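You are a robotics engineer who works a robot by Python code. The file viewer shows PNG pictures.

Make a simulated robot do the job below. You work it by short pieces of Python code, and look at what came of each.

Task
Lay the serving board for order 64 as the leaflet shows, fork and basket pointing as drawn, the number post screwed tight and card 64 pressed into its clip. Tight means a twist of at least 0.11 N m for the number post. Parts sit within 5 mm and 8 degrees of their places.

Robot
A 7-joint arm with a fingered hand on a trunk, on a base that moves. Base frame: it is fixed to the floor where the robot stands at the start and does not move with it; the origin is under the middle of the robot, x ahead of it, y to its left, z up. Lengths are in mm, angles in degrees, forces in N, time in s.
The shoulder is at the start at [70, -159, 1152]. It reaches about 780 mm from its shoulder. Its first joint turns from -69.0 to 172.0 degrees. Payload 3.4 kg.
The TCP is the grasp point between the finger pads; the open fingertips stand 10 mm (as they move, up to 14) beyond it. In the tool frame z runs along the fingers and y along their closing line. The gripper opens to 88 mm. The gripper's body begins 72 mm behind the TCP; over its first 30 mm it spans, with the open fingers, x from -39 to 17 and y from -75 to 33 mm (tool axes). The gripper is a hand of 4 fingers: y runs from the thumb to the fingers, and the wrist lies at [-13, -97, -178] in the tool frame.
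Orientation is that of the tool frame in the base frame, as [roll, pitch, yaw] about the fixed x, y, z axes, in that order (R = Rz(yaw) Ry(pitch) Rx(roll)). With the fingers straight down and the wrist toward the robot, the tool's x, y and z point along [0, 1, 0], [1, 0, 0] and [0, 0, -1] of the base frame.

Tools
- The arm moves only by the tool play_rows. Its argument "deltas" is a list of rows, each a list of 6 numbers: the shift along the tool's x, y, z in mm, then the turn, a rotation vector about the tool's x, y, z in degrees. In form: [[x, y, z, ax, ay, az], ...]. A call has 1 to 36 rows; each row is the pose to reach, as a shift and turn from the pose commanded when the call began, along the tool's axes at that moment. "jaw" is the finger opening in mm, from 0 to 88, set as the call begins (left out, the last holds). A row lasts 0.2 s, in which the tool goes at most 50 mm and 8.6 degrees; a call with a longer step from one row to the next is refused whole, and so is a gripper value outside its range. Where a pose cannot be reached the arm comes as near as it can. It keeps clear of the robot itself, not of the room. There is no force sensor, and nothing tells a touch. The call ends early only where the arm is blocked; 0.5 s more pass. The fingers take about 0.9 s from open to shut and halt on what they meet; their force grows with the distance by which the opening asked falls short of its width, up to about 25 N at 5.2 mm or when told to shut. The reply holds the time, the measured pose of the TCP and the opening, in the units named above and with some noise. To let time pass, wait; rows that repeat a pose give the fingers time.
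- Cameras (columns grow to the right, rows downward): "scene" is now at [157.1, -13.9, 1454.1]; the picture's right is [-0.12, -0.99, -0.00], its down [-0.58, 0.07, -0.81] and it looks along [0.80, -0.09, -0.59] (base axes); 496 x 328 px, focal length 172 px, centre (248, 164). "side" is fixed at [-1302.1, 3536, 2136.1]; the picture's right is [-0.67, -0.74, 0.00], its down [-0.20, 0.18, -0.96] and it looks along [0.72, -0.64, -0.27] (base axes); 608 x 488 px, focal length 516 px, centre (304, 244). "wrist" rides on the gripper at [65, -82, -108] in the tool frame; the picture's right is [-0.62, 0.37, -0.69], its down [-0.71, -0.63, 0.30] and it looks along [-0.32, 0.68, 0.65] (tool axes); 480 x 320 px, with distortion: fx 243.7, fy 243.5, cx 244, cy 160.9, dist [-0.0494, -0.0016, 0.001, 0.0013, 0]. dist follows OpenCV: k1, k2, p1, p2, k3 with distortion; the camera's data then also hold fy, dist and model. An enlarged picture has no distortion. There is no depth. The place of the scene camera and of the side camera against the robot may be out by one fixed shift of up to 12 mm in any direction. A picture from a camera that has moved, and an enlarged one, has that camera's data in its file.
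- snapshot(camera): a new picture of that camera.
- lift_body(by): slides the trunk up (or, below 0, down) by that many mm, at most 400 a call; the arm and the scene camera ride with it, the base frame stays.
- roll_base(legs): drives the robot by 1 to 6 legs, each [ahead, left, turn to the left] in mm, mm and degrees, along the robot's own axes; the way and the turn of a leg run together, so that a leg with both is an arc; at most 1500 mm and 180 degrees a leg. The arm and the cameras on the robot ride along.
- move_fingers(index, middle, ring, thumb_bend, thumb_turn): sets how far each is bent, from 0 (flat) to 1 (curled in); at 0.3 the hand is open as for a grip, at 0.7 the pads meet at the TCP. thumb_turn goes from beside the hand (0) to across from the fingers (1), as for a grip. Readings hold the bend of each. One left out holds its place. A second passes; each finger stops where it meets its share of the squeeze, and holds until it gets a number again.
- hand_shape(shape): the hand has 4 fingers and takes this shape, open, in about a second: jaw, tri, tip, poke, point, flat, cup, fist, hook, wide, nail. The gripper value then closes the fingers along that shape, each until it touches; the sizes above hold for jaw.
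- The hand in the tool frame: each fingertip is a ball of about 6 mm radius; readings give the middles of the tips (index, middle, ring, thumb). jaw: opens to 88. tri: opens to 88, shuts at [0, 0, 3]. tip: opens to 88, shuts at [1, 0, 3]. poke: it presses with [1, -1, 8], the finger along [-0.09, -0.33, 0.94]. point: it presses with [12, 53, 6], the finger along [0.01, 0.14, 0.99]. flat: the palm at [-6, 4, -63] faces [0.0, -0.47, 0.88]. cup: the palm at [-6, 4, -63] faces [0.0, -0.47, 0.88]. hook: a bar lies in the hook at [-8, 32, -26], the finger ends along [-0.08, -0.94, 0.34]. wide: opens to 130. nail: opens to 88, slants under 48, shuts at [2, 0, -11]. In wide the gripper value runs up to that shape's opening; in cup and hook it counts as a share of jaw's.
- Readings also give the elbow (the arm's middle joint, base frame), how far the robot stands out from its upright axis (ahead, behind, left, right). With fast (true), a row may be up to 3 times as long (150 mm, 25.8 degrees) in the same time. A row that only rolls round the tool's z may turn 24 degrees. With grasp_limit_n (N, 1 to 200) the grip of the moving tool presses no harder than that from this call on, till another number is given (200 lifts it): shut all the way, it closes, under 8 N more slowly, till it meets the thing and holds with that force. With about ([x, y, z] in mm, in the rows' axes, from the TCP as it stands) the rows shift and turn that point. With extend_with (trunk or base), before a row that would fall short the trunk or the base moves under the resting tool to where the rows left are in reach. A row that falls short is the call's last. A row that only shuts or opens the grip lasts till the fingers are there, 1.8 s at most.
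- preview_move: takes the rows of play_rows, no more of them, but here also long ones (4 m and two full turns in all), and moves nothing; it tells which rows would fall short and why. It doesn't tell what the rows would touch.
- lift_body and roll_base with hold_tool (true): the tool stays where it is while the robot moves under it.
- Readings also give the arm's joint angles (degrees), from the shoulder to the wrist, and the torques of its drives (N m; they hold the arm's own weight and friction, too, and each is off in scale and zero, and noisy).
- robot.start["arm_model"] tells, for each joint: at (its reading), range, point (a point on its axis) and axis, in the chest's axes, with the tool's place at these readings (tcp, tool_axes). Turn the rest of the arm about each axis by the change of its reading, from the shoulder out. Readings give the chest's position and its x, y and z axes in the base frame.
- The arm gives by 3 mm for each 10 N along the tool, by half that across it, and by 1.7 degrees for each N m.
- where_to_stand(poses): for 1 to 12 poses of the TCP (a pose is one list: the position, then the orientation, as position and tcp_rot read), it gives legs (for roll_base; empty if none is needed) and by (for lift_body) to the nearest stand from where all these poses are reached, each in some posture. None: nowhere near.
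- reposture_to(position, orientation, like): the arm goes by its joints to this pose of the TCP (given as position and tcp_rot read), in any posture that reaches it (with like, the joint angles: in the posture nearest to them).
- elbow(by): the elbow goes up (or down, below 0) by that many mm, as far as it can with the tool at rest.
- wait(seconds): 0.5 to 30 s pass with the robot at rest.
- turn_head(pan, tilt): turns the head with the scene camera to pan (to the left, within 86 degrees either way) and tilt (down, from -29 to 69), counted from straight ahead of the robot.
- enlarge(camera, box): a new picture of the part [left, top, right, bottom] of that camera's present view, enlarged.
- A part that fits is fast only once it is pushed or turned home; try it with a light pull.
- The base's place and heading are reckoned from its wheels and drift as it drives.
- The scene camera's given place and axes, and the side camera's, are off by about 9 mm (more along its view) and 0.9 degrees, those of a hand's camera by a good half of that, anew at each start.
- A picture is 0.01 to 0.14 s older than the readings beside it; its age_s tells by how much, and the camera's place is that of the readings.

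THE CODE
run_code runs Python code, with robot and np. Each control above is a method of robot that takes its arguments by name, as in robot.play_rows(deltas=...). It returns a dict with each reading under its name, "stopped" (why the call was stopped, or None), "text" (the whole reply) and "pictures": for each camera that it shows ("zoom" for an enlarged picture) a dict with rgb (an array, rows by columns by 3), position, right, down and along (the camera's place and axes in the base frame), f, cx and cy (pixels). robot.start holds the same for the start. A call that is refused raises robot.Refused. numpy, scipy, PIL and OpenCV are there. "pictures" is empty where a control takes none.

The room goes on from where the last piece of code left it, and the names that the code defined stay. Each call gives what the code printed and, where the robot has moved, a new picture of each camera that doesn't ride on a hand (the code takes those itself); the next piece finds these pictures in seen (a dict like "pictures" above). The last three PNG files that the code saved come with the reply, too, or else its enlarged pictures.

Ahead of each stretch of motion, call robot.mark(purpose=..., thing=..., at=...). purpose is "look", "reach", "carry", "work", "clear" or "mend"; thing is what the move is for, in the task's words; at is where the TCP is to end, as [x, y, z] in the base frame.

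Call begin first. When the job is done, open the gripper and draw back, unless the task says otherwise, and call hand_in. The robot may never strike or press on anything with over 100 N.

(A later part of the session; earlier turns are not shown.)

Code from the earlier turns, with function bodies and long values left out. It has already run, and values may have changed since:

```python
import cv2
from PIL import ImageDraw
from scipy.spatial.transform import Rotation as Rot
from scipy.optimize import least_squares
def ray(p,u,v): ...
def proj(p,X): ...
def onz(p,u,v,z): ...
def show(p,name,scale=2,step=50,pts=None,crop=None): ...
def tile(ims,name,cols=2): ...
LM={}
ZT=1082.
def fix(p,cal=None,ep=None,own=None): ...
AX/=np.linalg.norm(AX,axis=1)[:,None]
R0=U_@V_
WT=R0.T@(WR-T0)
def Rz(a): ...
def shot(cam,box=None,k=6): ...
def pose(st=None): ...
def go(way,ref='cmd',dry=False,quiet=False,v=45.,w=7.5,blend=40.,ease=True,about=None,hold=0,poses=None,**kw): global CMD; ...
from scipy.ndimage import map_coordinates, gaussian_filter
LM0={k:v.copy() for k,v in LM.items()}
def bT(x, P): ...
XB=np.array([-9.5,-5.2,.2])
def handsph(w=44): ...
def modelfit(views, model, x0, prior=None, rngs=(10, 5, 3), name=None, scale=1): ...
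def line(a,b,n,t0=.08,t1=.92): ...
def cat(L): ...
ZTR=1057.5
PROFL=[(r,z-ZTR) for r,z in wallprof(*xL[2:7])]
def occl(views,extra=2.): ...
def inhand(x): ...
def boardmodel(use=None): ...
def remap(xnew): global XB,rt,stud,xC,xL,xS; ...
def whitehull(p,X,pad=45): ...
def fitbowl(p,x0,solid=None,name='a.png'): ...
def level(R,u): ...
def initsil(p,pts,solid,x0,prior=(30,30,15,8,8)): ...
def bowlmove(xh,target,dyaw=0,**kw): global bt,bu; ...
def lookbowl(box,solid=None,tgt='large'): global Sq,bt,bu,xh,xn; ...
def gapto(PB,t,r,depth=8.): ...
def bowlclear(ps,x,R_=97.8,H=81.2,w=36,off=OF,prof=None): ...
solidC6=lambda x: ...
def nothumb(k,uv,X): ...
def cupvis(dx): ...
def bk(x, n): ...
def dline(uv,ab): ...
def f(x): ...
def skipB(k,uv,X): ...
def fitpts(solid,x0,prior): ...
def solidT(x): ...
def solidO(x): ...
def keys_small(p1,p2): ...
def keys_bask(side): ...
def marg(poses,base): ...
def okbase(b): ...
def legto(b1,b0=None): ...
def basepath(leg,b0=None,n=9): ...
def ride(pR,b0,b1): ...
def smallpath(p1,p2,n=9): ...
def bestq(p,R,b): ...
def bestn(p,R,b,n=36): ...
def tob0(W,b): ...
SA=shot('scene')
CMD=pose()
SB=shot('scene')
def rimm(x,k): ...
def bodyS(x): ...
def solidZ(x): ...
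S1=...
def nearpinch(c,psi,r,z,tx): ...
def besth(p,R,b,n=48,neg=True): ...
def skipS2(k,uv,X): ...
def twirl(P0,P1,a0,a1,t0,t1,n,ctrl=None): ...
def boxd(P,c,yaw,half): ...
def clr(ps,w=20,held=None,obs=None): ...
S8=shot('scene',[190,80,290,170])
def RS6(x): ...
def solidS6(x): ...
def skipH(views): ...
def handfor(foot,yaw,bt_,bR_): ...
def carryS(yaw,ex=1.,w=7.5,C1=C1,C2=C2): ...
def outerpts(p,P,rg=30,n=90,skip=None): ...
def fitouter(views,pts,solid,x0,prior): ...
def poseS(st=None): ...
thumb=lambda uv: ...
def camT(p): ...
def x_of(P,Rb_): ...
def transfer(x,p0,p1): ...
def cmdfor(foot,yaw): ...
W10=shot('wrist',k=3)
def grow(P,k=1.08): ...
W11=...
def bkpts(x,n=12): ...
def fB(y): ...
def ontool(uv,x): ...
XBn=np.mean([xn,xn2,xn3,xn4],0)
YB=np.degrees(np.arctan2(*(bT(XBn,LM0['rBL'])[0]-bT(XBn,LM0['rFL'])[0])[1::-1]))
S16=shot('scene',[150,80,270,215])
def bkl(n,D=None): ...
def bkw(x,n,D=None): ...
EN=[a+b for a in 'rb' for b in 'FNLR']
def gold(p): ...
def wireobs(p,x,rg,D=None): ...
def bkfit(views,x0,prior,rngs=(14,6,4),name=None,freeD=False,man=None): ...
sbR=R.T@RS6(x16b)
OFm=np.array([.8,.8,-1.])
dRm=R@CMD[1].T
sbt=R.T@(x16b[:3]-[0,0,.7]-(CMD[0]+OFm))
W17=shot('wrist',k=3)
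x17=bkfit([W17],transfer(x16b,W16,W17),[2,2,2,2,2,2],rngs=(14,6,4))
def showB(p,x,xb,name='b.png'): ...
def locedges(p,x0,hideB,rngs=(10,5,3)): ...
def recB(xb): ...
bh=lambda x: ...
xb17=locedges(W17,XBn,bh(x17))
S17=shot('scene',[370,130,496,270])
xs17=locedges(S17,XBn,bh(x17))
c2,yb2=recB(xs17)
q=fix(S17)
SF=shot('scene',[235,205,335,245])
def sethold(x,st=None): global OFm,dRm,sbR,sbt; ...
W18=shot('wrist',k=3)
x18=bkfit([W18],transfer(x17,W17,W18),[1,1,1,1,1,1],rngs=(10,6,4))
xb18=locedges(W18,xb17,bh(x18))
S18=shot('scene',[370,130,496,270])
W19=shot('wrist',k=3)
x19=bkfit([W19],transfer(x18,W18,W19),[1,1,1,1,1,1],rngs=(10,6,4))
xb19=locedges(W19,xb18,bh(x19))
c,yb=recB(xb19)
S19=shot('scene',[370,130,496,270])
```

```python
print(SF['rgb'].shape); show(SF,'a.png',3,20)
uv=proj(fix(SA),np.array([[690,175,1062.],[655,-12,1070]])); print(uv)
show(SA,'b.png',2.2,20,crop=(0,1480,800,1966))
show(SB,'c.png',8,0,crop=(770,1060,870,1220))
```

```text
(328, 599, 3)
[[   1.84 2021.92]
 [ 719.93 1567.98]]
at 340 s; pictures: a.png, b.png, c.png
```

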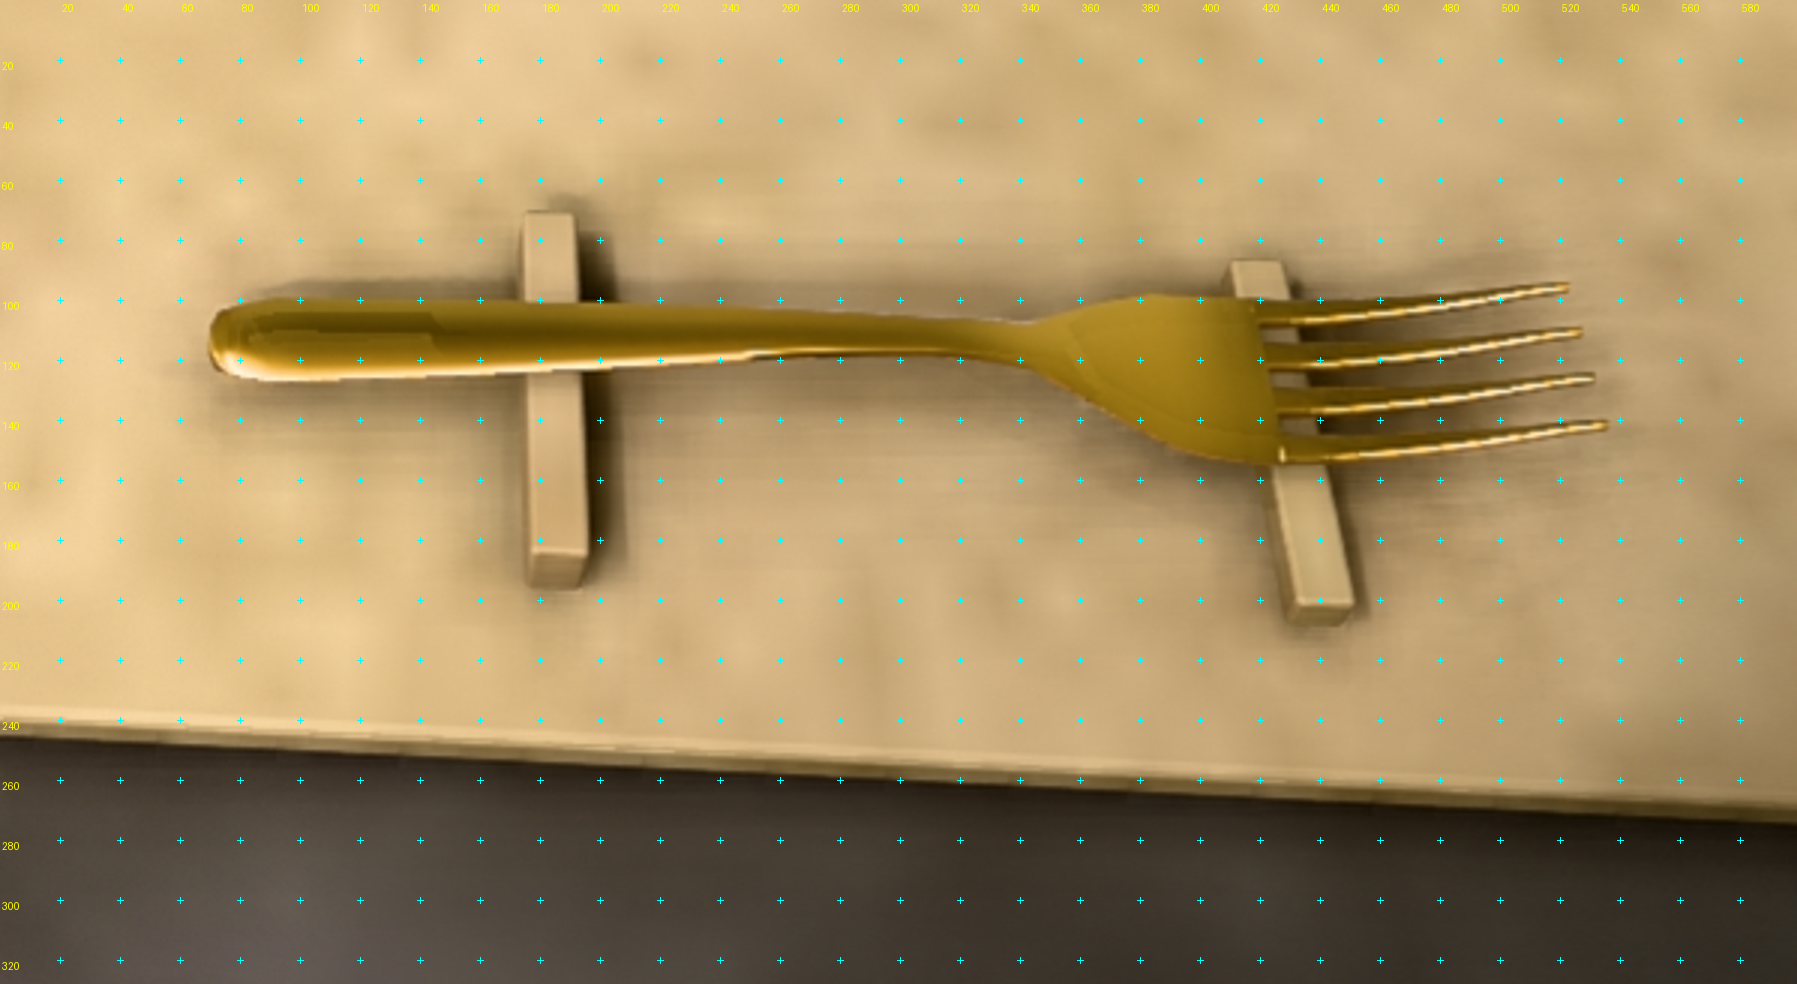

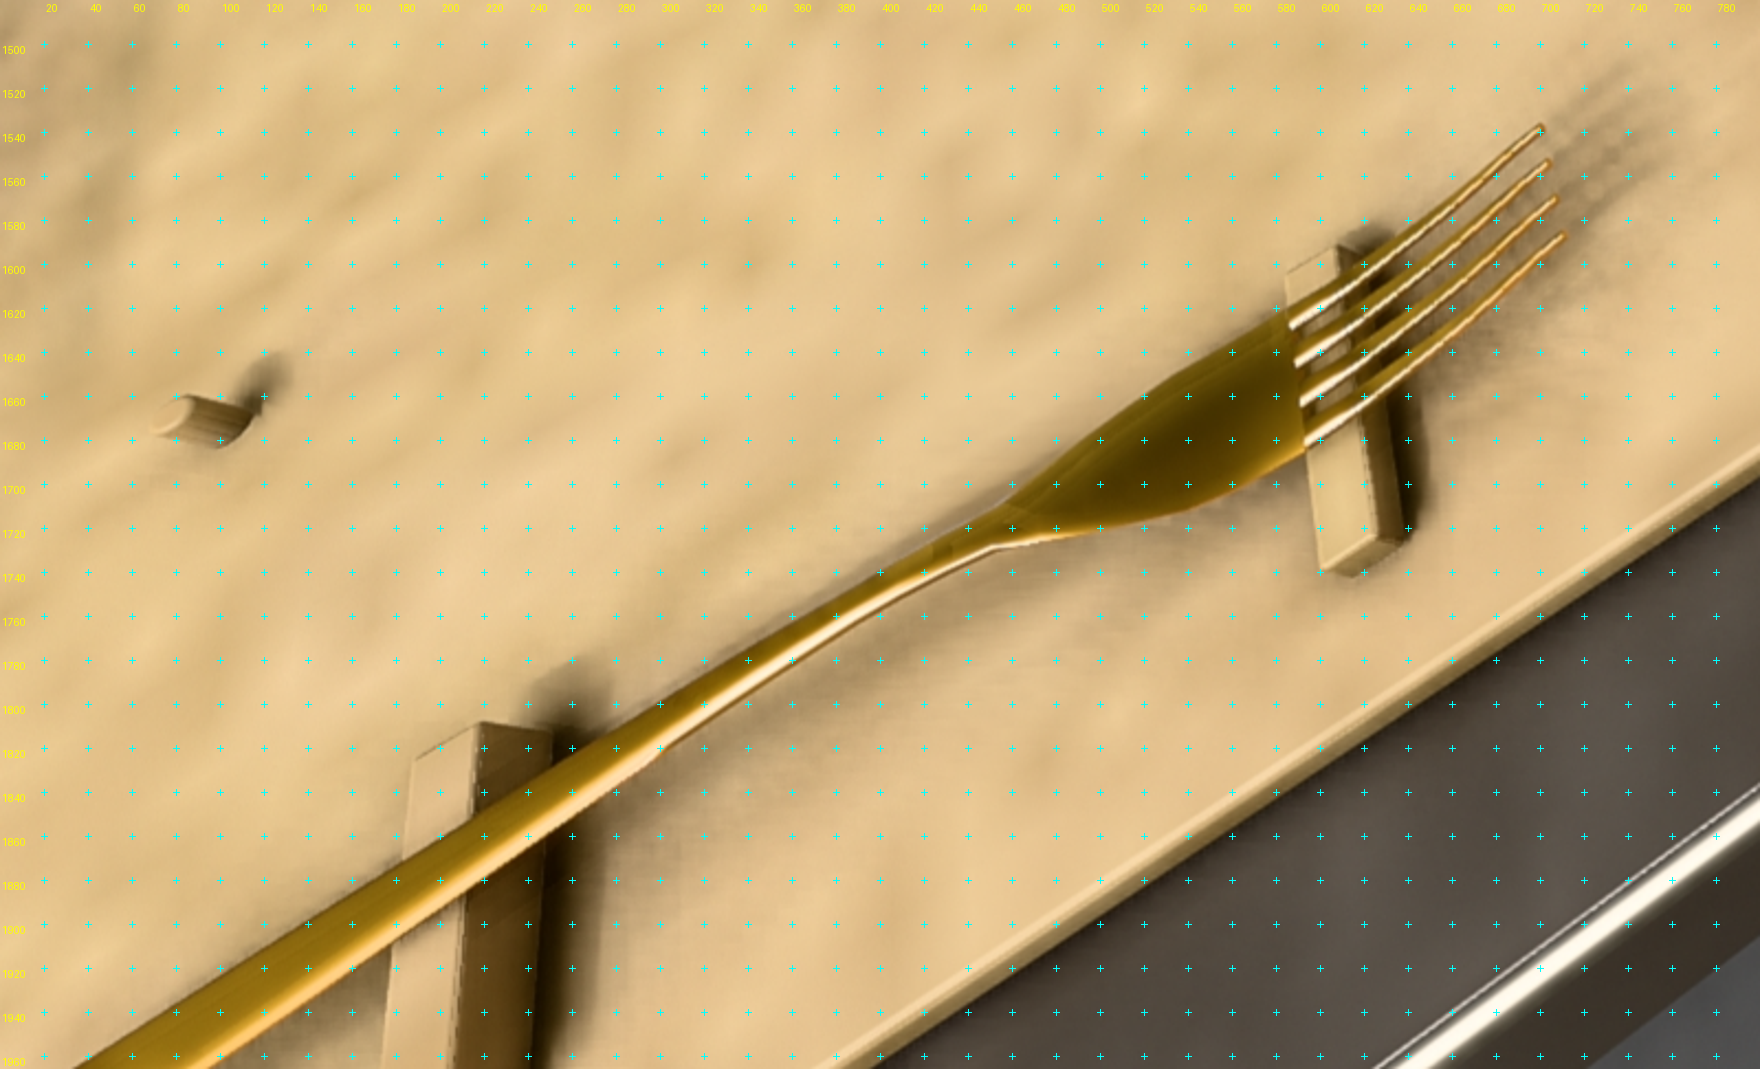

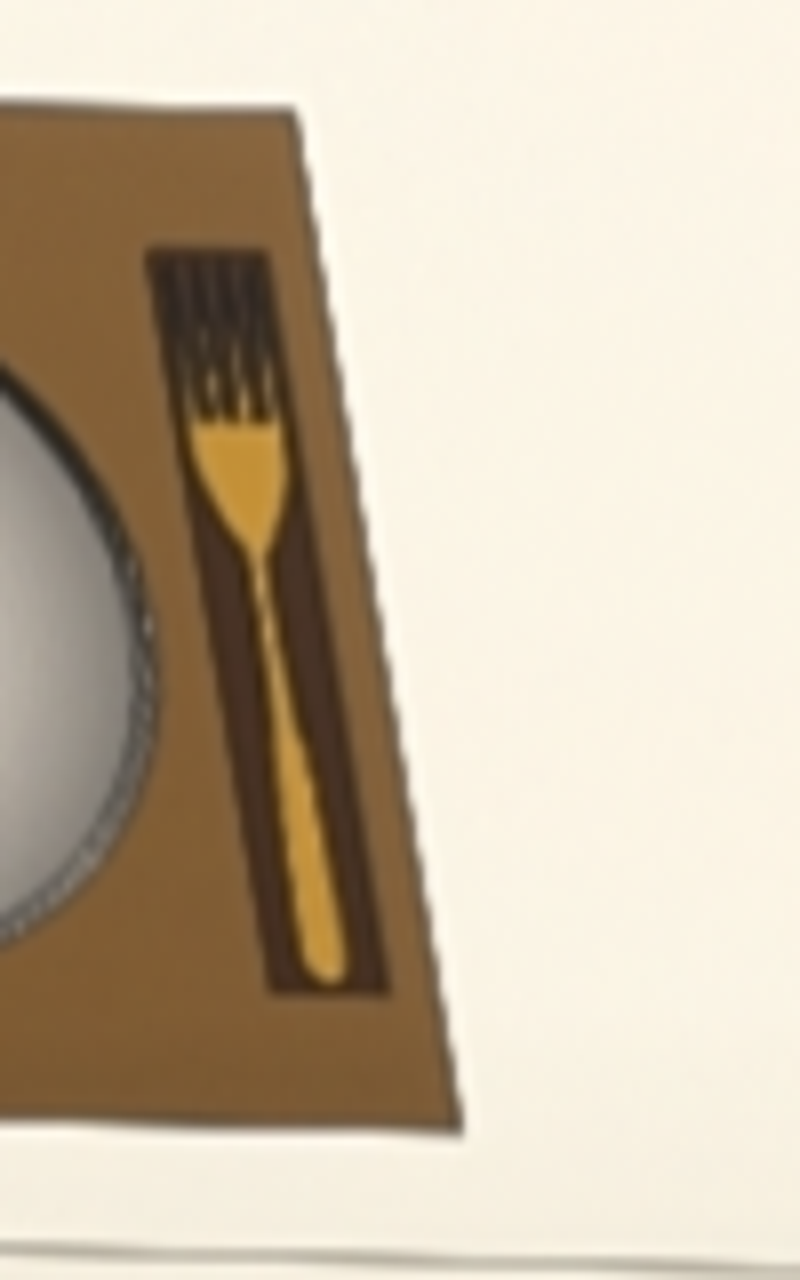

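```python
pF={k:np.array(v)/3 for k,v in dict(r1BL=(525,211),r1BR=(573,211),r2BL=(1231,260),r2BR=(1282,260),r2FL=(1296,603),r2FR=(1353,603),r2FRb=(1343,626),t1=(1569,286),t2=(1582,331),t3=(1595,377),t4=(1608,424),g1=(1260,334),g2=(1269,379),g3=(1278,425)).items()}
pA={k:np.array(v)/2.2+[0,1480] for k,v in dict(r1BL=(414,760),r1BR=(481,721),r2BL=(1285,272),r2BR=(1336,245),r2FL=(1322,570),r2FR=(1381,536),r2FRb=(1410,541),t1=(1544,125),t2=(1551,161),t3=(1558,198),t4=(1566,235),g1=(1292,338),g2=(1298,376),g3=(1304,415)).items()}
qF=fix(SF); qA0=fix(SA); K_=list(pF)
def qAd(y):
    q=dict(qA0); Rd=Rot.from_rotvec(np.radians(y[3:6])).as_matrix(); q['position']=qA0['position']+y[:3]
    for k in('right','down','along'): q[k]=Rd@qA0[k]
    return q
X0=np.array([onz(qF,*pF[k],1068) for k in K_])
def f_(y):
    X=y[6:].reshape(-1,3); return np.r_[(proj(qF,X)-[pF[k] for k in K_]).ravel(),(proj(qAd(y),X)-[pA[k] for k in K_]).ravel(),y[:3]/[4,4,1],y[3:6]/[.1,.1,.4],(X[K_.index('r2FRb'),2]-ZTR)/.3]
s=least_squares(f_,np.r_[np.zeros(6),X0.ravel()]); FX=dict(zip(K_,s.x[6:].reshape(-1,3))); qA=qAd(s.x); print(s.x[:6],np.abs(s.fun).max()); print({k:v.round(1) for k,v in FX.items()})
tip=np.mean([FX[k] for k in('t1','t2','t3','t4')],0); root=FX['g2']
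def forkmask(p):
    im=gaussian_filter(p['rgb'].astype(np.float32),(.6,.6,0)); return im[...,2]/(im[...,0]+1)
show(dict(rgb=np.repeat((forkmask(SF).clip(0,1)*255).astype(np.uint8)[...,None],3,2)),'a.png',3,0)
print(qF['position'],qA['position'])
```

```text
[-0.06 -3.23 -0.15 -0.03  0.02  0.36] 0.9414107358993107
{'r1BL': array([ 700. ,  126. , 1070.1]), 'r1BR': array([ 699. ,  119.1, 1069.8]), 'r2BL': array([ 680.9,   24.7, 1064.9]), 'r2BR': array([ 679.3,   17.7, 1065.1]), 'r2FL': array([ 632.4,   34.1, 1064.6]), 'r2FR': array([ 631. ,   26.7, 1064.4]), 'r2FRb': array([ 630.9,   26.3, 1057.5]), 't1': array([ 664.3,  -15.2, 1077.8]), 't2': array([ 657.7,  -14. , 1077.9]), 't3': array([ 651. ,  -12.7, 1078. ]), 't4': array([ 644.5,  -11.5, 1078. ]), 'g1': array([ 668. ,   26.1, 1067.6]), 'g2': array([ 661.5,   27.3, 1067.4]), 'g3': array([ 655.1,   28.4, 1067.3])}
[ 489.66  199.69 1485.97] [ 372.72 -116.08 1485.82]
at 340 s; pictures: a.png
```

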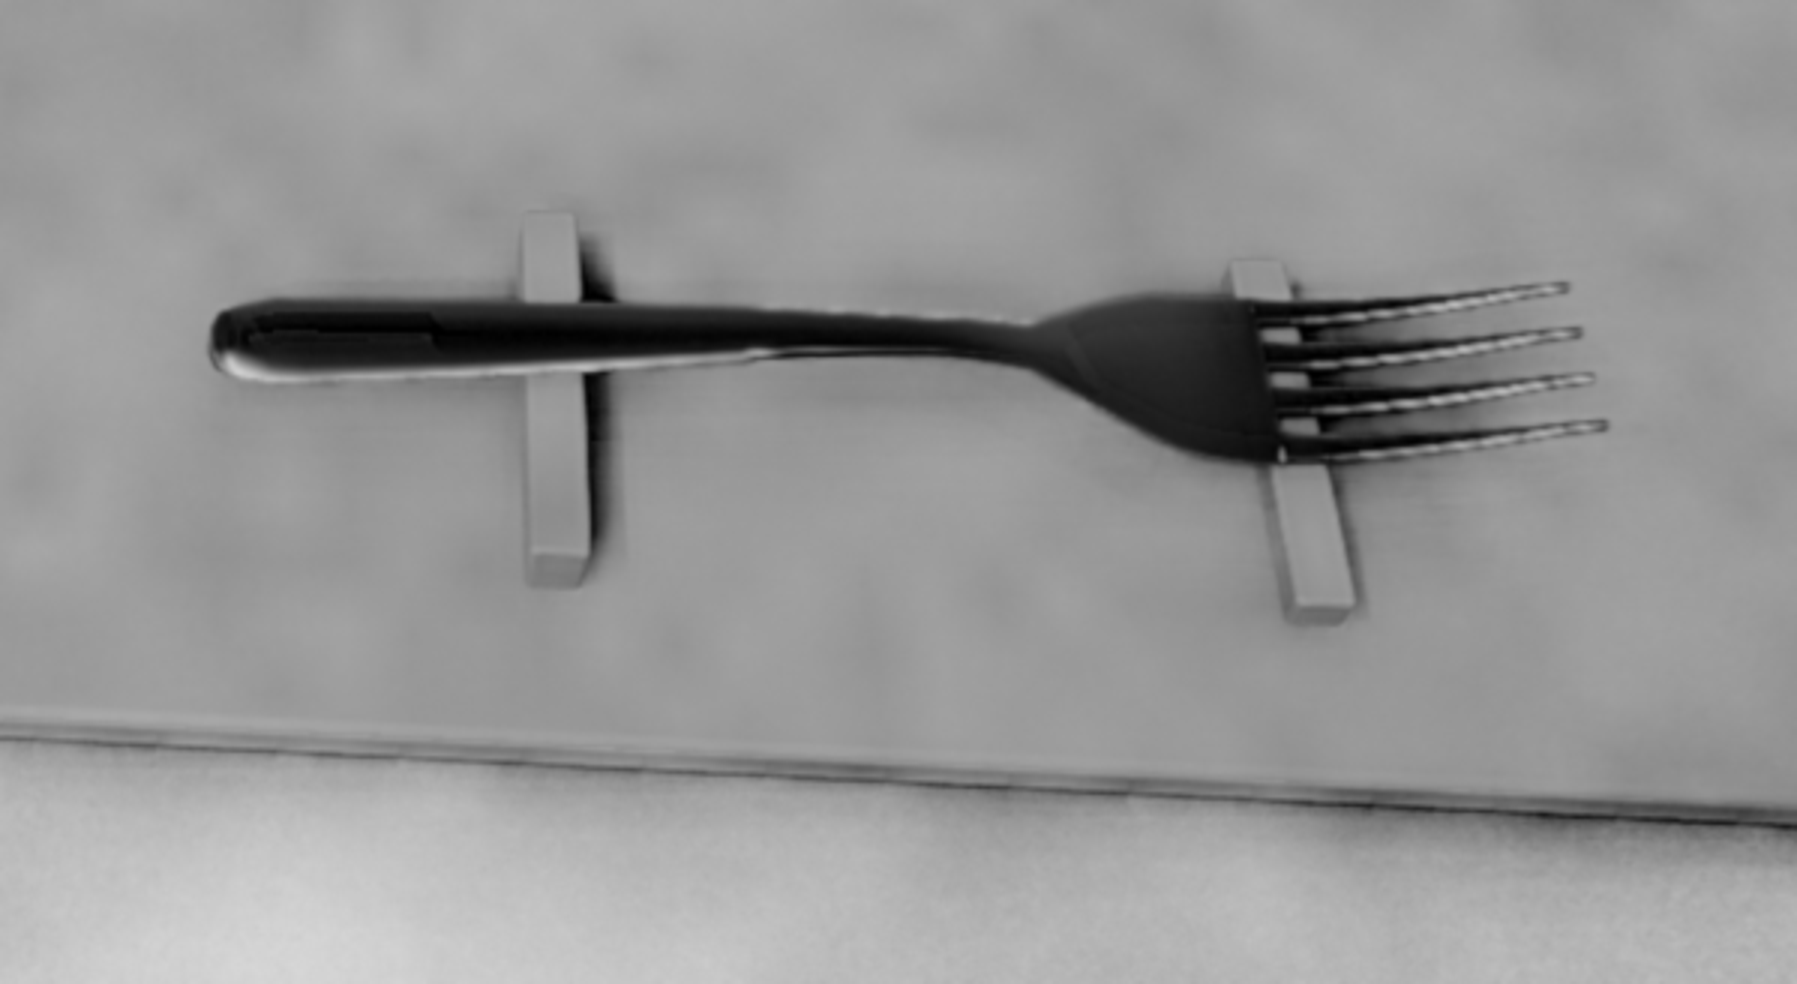

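```python
h1=onz(qF,552/3,337.5/3,1071.7); u_=(tip-h1); u_[2]=0; u_/=np.linalg.norm(u_); nF=np.array([-u_[1],u_[0],0]); print(h1,np.degrees(np.arctan2(u_[1],u_[0])),(root-h1)@nF)
def onplane(q,uv): o,d=ray(q,*uv); return o+d*((h1-o)@nF)/(d@nF)
endp=onplane(qF,(211/3,339/3)); s0=(endp-h1)@u_; print('end',endp,'len',(tip-endp)@u_)
prof=[]
for X,a,b in[(211,335,343),(240,303,378),(300,298,382),(400,300,379),(500,302,375),(600,303,370),(700,306,364),(760,309,361),(850,314,356),(920,318,355),(980,321,361),(1030,325,369),(1080,308,398),(1140,294,434),(1200,296,456),(1260,299,463)]:
    c_=onplane(qF,(X/3,(a+b)/6)); w=abs((onz(qF,X/3,a/3,c_[2])-onz(qF,X/3,b/3,c_[2]))@nF); prof.append(((c_-endp)@u_,c_[2],w)); print(np.round(prof[-1],1))
for X,a,b in[(300,930,995),(460,828,886),(600,740,793),(760,643,682),(880,577,606),(960,531,558),(990,513,545)]:
    c_=onplane(qA,(X/2.2,1480+(a+b)/4.4)); print('A',np.round([(c_-endp)@u_,c_[2]],1))
print('root',(root-endp)@u_,root[2],'tip',(tip-endp)@u_,tip[2],'rest1',(h1-endp)@u_,'rest2',((FX['r2BL']+FX['r2BR'])/2-endp)@u_)
sl=np.array([bT(XBn,LM0[k])[0] for k in('sBL','sBR','sFR','sFL')]); print(sl,sl.mean(0),np.linalg.norm(sl[0]-sl[3]),np.linalg.norm(sl[0]-sl[1]),bT(XBn,LM0['large'])[0],bT(XBn,LM0['bFR'])[0],bT(XBn,LM0['bBR'])[0],bT(XBn,LM0['wallB'])[0],LM['wallB'])
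```

```text
[ 679.65  126.59 1071.7 ] -100.24053885297971 -0.17450382121155852
end [ 688.18  173.8  1067.39] len 190.17439912349542
[   0.  1067.4    1.2]
[   4.1 1067.3   11.1]
[  12.6 1068.1   12.4]
[  26.7 1069.4   11.7]
[  40.7 1070.8   10.8]
[  54.6 1072.5    9.9]
[  68.4 1074.1    8.5]
[  76.7 1074.8    7.6]
[  89.1 1075.8    6.2]
[  98.7 1076.1    5.4]
[ 107.2 1075.4    5.9]
[ 114.3 1074.1    6.4]
[ 121.5 1072.9   13.2]
[ 130.4 1070.2   20.6]
[ 139.4 1067.2   23.6]
[ 148.  1066.3   24.2]
A [  36.  1071.9]
A [  53.5 1073.8]
A [  69.1 1075.1]
A [  87.8 1076.8]
A [ 101.4 1076.4]
A [ 110.7 1076.1]
A [ 114.  1075.5]
root 148.94913627972014 1067.4414301194286 tip 190.17439912349542 1077.9370398253216 rest1 47.97202322594629 rest2 151.56795868182883
[[ 664.91 -747.79 1070.74]
 [ 660.66 -775.28 1070.75]
 [ 468.28 -747.1  1070.75]
 [ 472.5  -718.93 1070.75]] [ 566.59 -747.28 1070.75] 194.56465286890446 27.816507803866045 [ 585.39 -622.45 1070.75] [ 429.72 -754.83 1070.75] [ 695.06 -794.15 1070.75] [ 897.52 -850.68 1049.52] [ 901.16 -847.6  1049.52]
at 340 s; pictures: none, as the robot has not moved
```

```python
def drawsph(p,S,scale,crop=None):
    P,R=pose(p['st']); q=fix(p); C=S[:,:3]@R.T+P; A=np.linspace(0,2*np.pi,40); 
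    curves=[]
    for c,r in zip(C,S[:,3]):
        d=c-q['position']; d/=np.linalg.norm(d); a=np.cross(d,[.3,.2,1]); a/=np.linalg.norm(a); b=np.cross(d,a); curves.append(proj(q,c+r*(np.cos(A)[:,None]*a+np.sin(A)[:,None]*b)))
    al=np.vstack(curves); H,W=p['rgb'].shape[:2]; crop=crop or (int(max(0,al[:,0].min()-25)),int(max(0,al[:,1].min()-25)),int(min(W,al[:,0].max()+25)),int(min(H,al[:,1].max()+25)))
    sc_=scale/max(crop[2]-crop[0],crop[3]-crop[1]); q2=dict(p); q2['rgb']=(255*(p['rgb']/255.)**.7).astype(np.uint8); im=show(q2,None,sc_,0,crop=crop); d=ImageDraw.Draw(im)
    for cv in curves: d.line([tuple(v) for v in (cv-crop[:2])*sc_],fill=(255,0,0))
    return im
tile([drawsph(SA,handsph(65),900),drawsph(S8,handsph(0),900),drawsph(S16,handsph(0),900),drawsph(S17,handsph(0),900)],'a.png',2)
show(SA,'b.png',2.2,20,crop=(1540,580,2200,1020))
print(AX[6],R0,WT)
```

```text
[ 0.6 -0.  -0.8] [[-0.  1.  0.]
 [ 1.  0. -0.]
 [-0.  0. -1.]] [ -12.62  -96.89 -177.81]
at 340 s; pictures: a.png, b.png
```

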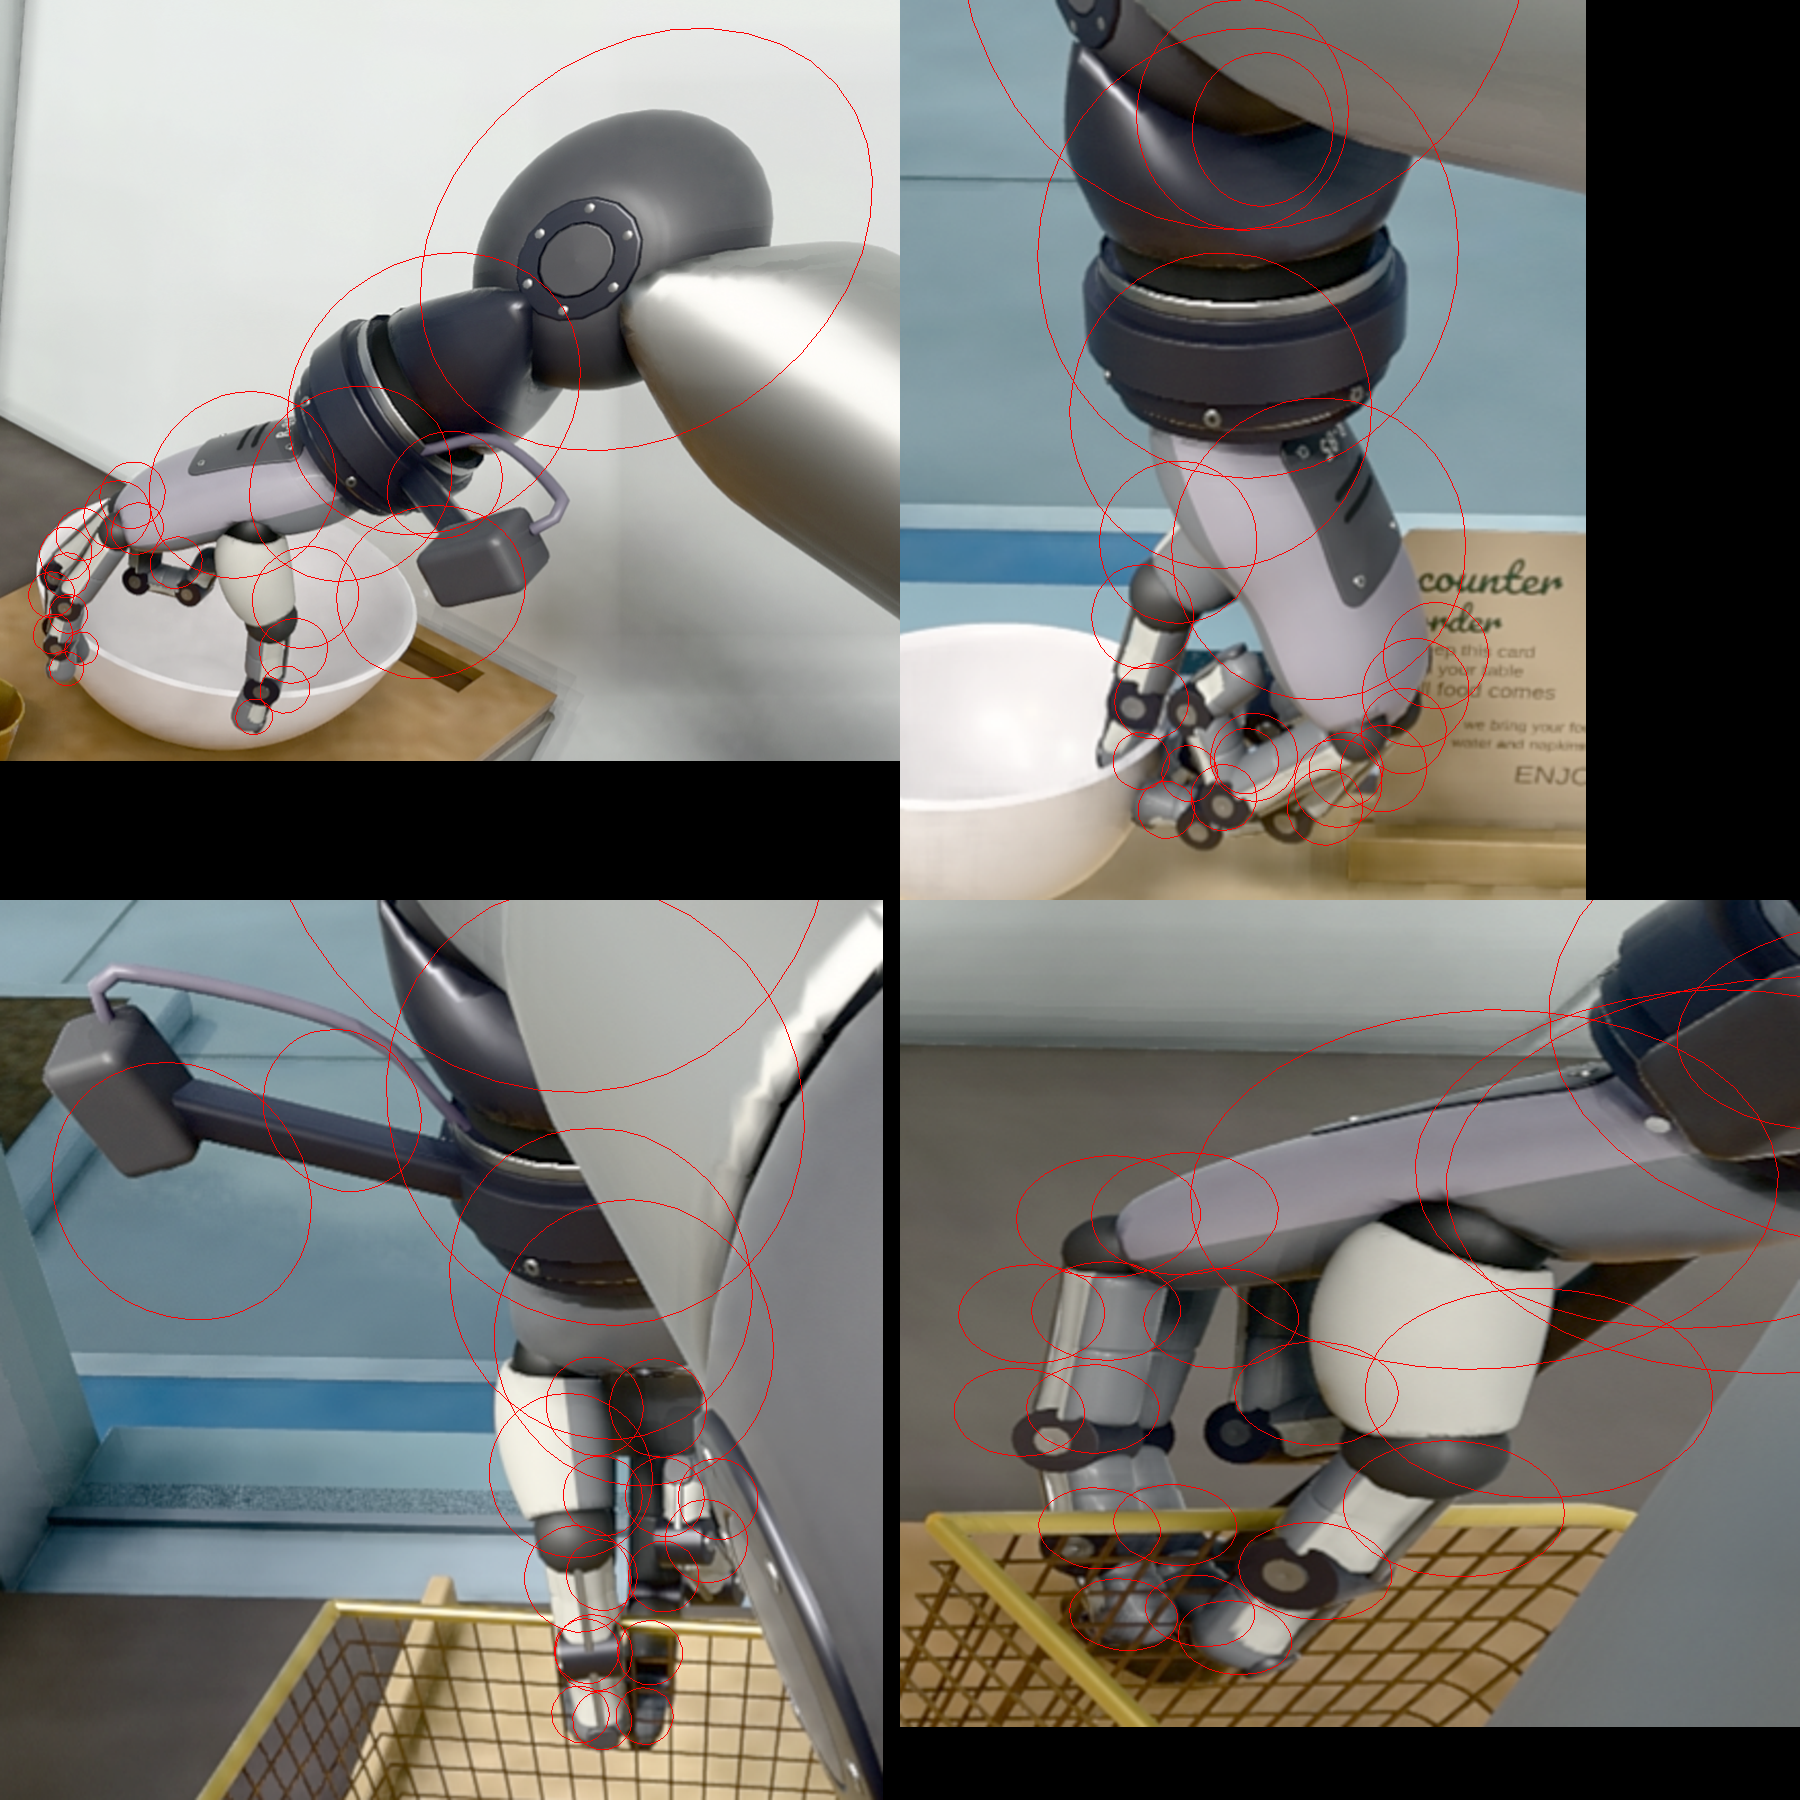

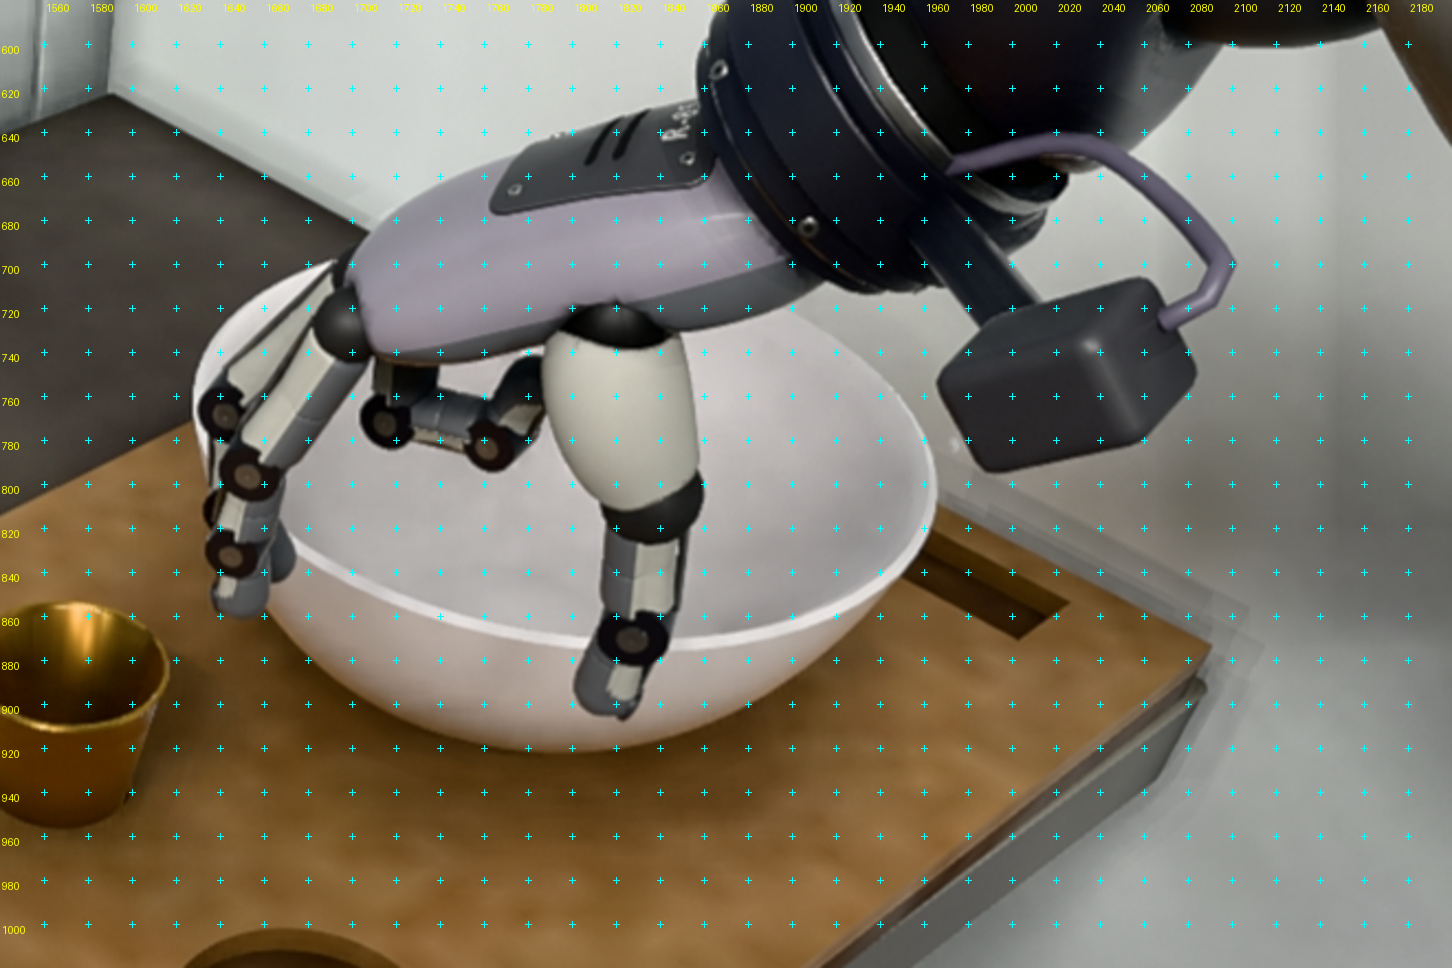

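```python
def tooltri(obs):
    A=np.zeros((3,3)); b=np.zeros(3); L=[]
    for p,uv in obs:
        P,R=pose(p['st']); o,d=ray(fix(p),*uv); o=R.T@(o-P); d=R.T@d; d/=np.linalg.norm(d); M=np.eye(3)-np.outer(d,d); A+=M; b+=M@o; L.append((M,o))
    X=np.linalg.solve(A,b); return X.round(1),[np.linalg.norm(M@(X-o)).round(1) for M,o in L]
a_=lambda u,v:(SA,(1540+u/2.2,580+v/2.2)); s17=lambda u,v:(S17,(u/2,v/2)); s16=lambda u,v:(S16,(u/1.6,v/1.6)); w17=lambda u,v:(W17,(u/1.25,v/1.25)); s8=lambda u,v:(S8,(u/2,v/2)); s1=lambda u,v:(S1,(u/2,v/2))
for n,o in dict(iMCP=[a_(350,322),s17(860,325),s1(362,497),w17(1305,520)],tCMC=[a_(612,345),s17(1180,335),s1(530,497)],tMCP=[s17(1158,522),s16(617,498),w17(1080,875)],tIP=[s17(1026,634),w17(928,818)],iPIP=[s17(808,506),w17(1041,594)],iDIP=[s17(828,608),w17(945,662)],cam=[a_(1070,372),s16(262,148),s1(700,525)]).items(): print(n,tooltri(o))
qa=fix(SA); Xb=XB; sA=np.mean([bT(Xb,LM0[k])[0] for k in('sBL','sBR','sFR','sFL')],0); RB=Rz(-8.7)
for n,uv,z in[('corner',(110,93),1049.5),('junction',(372,232),1049.5),('front',(1203,688),1047),('board FR',(1213,647),ZT)]:
    print(n,(onz(qa,1540+uv[0]/2.2,580+uv[1]/2.2,z)-sA)@RB)
for p,pts in((W11,[(25,400),(315,565)]),(W10,[(25,450),(280,590)])):
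    X=[onz(fix(p),*uv,z) for z in(0,80) for uv in pts]; print([((x-sl.mean(0))@Rz(YB)).round() for x in X])
```

```text
iMCP (array([  7. ,  26.7, -65.3]), [np.float64(0.5), np.float64(1.0), np.float64(2.8), np.float64(2.5)])
tCMC (array([  8.7, -23.2, -75.9]), [np.float64(1.6), np.float64(0.9), np.float64(1.9)])
tMCP (array([  1.2, -24.8, -40.9]), [np.float64(0.9), np.float64(0.3), np.float64(0.9)])
tIP (array([  4.4, -13.7, -12.8]), [np.float64(0.6), np.float64(0.6)])
iPIP (array([ 12.8,  21.9, -27.6]), [np.float64(0.5), np.float64(0.5)])
iDIP (array([11.3, 14.6, -7.6]), [np.float64(0.0), np.float64(0.0)])
cam (array([  71.1,  -93.4, -125.3]), [np.float64(1.9), np.float64(0.5), np.float64(1.7)])
corner [349.65 -49.74 -21.25]
junction [203.14 -47.98 -21.25]
front [-134.56  -40.87  -23.75]
board FR [-135.11  -26.1    -0.  ]
[array([ -550.,   -54., -1071.]), array([ -139.,   -71., -1071.]), array([-523.,  -28., -991.]), array([-139.,  -44., -991.])]
[array([ -520.,   -56., -1071.]), array([ -152.,   -72., -1071.]), array([-495.,  -28., -991.]), array([-150.,  -43., -991.])]
at 340 s; pictures: none, as the robot has not moved
```

```python
def hand2(w=11):
    h=w/2; S=[]
    def chain(P,n=3):
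        P=np.array(P,float)
        for a,b in zip(P[:-1],P[1:]): S.extend(np.linspace(a,b,n,endpoint=False))
        S.append(P[-1])
    chain([(7.5,h+6,3,6.3),(6,14.6+h*.85,-8.5,6.7),(7,22+h*.6,-28,7),(7,26.7,-65,8)],4)
    chain([(-7.5,h+6,3,6.3),(-7.5,16+h*.85,-9,6.7),(-8,26+h*.6,-30,7),(-9,28,-69,8)],4)
    chain([(-21,-5,-52,6),(-21,-7,-39,6.5),(-21,15,-27,7),(-23,25,-64,8)],3)
    chain([(0,-h-6.3,3,6.5),(-1,-14.5-h*.8,-13,7.5),(1.2,-25-h*.5,-41,9),(4,-25-h*.3,-58,13.5),(8,-23,-76,12.5)],4)
    for x in(3,-10,-24): chain([(x,19,-70,12.5),(x*.9-1,-10,-84,14),(x*.6-5,-38,-98,17)],4)
    a=np.array([0,.6,.8]); b=np.array([0,.8,-.6])
    for d,r in((84,21),(72,25),(58,20),(42,22)):
        for t in np.linspace(0,2*np.pi,12,endpoint=False): S.append(np.r_[WT+d*a+r*(np.cos(t)*b+np.sin(t)*np.array([1,0,0])),9])
    S+=[(*WT,37),(71,-93,-125,19),(68,-87,-116,15),(50,-83,-127,8),(30,-72,-126,9)]
    return np.array(S,float)
tile([drawsph(SA,hand2(65),900),drawsph(S8,hand2(0),900),drawsph(S16,hand2(0),900),drawsph(S17,hand2(0),900)],'a.png',2)
print(np.round(PROFL,1))
```

```text
[[29.4  1.8]
 [34.3  2.5]
 [39.2  3.7]
 [43.9  5.3]
 [48.5  7.3]
 [52.9  9.6]
 [57.2 12.3]
 [61.2 15.2]
 [65.  18.5]
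 [68.7 21.9]
 [72.  25.6]
 [75.2 29.4]
 [78.2 33.5]
 [80.9 37.7]
 [83.5 42. ]
 [85.8 46.4]
 [88.  50.9]
 [90.  55.5]
 [91.8 60.1]
 [93.5 64.8]
 [95.  69.6]
 [96.5 74.4]
 [97.8 79.2]
 [97.6 80.2]
 [96.9 80.9]
 [95.8 81.2]]
at 340 s; pictures: a.png
```

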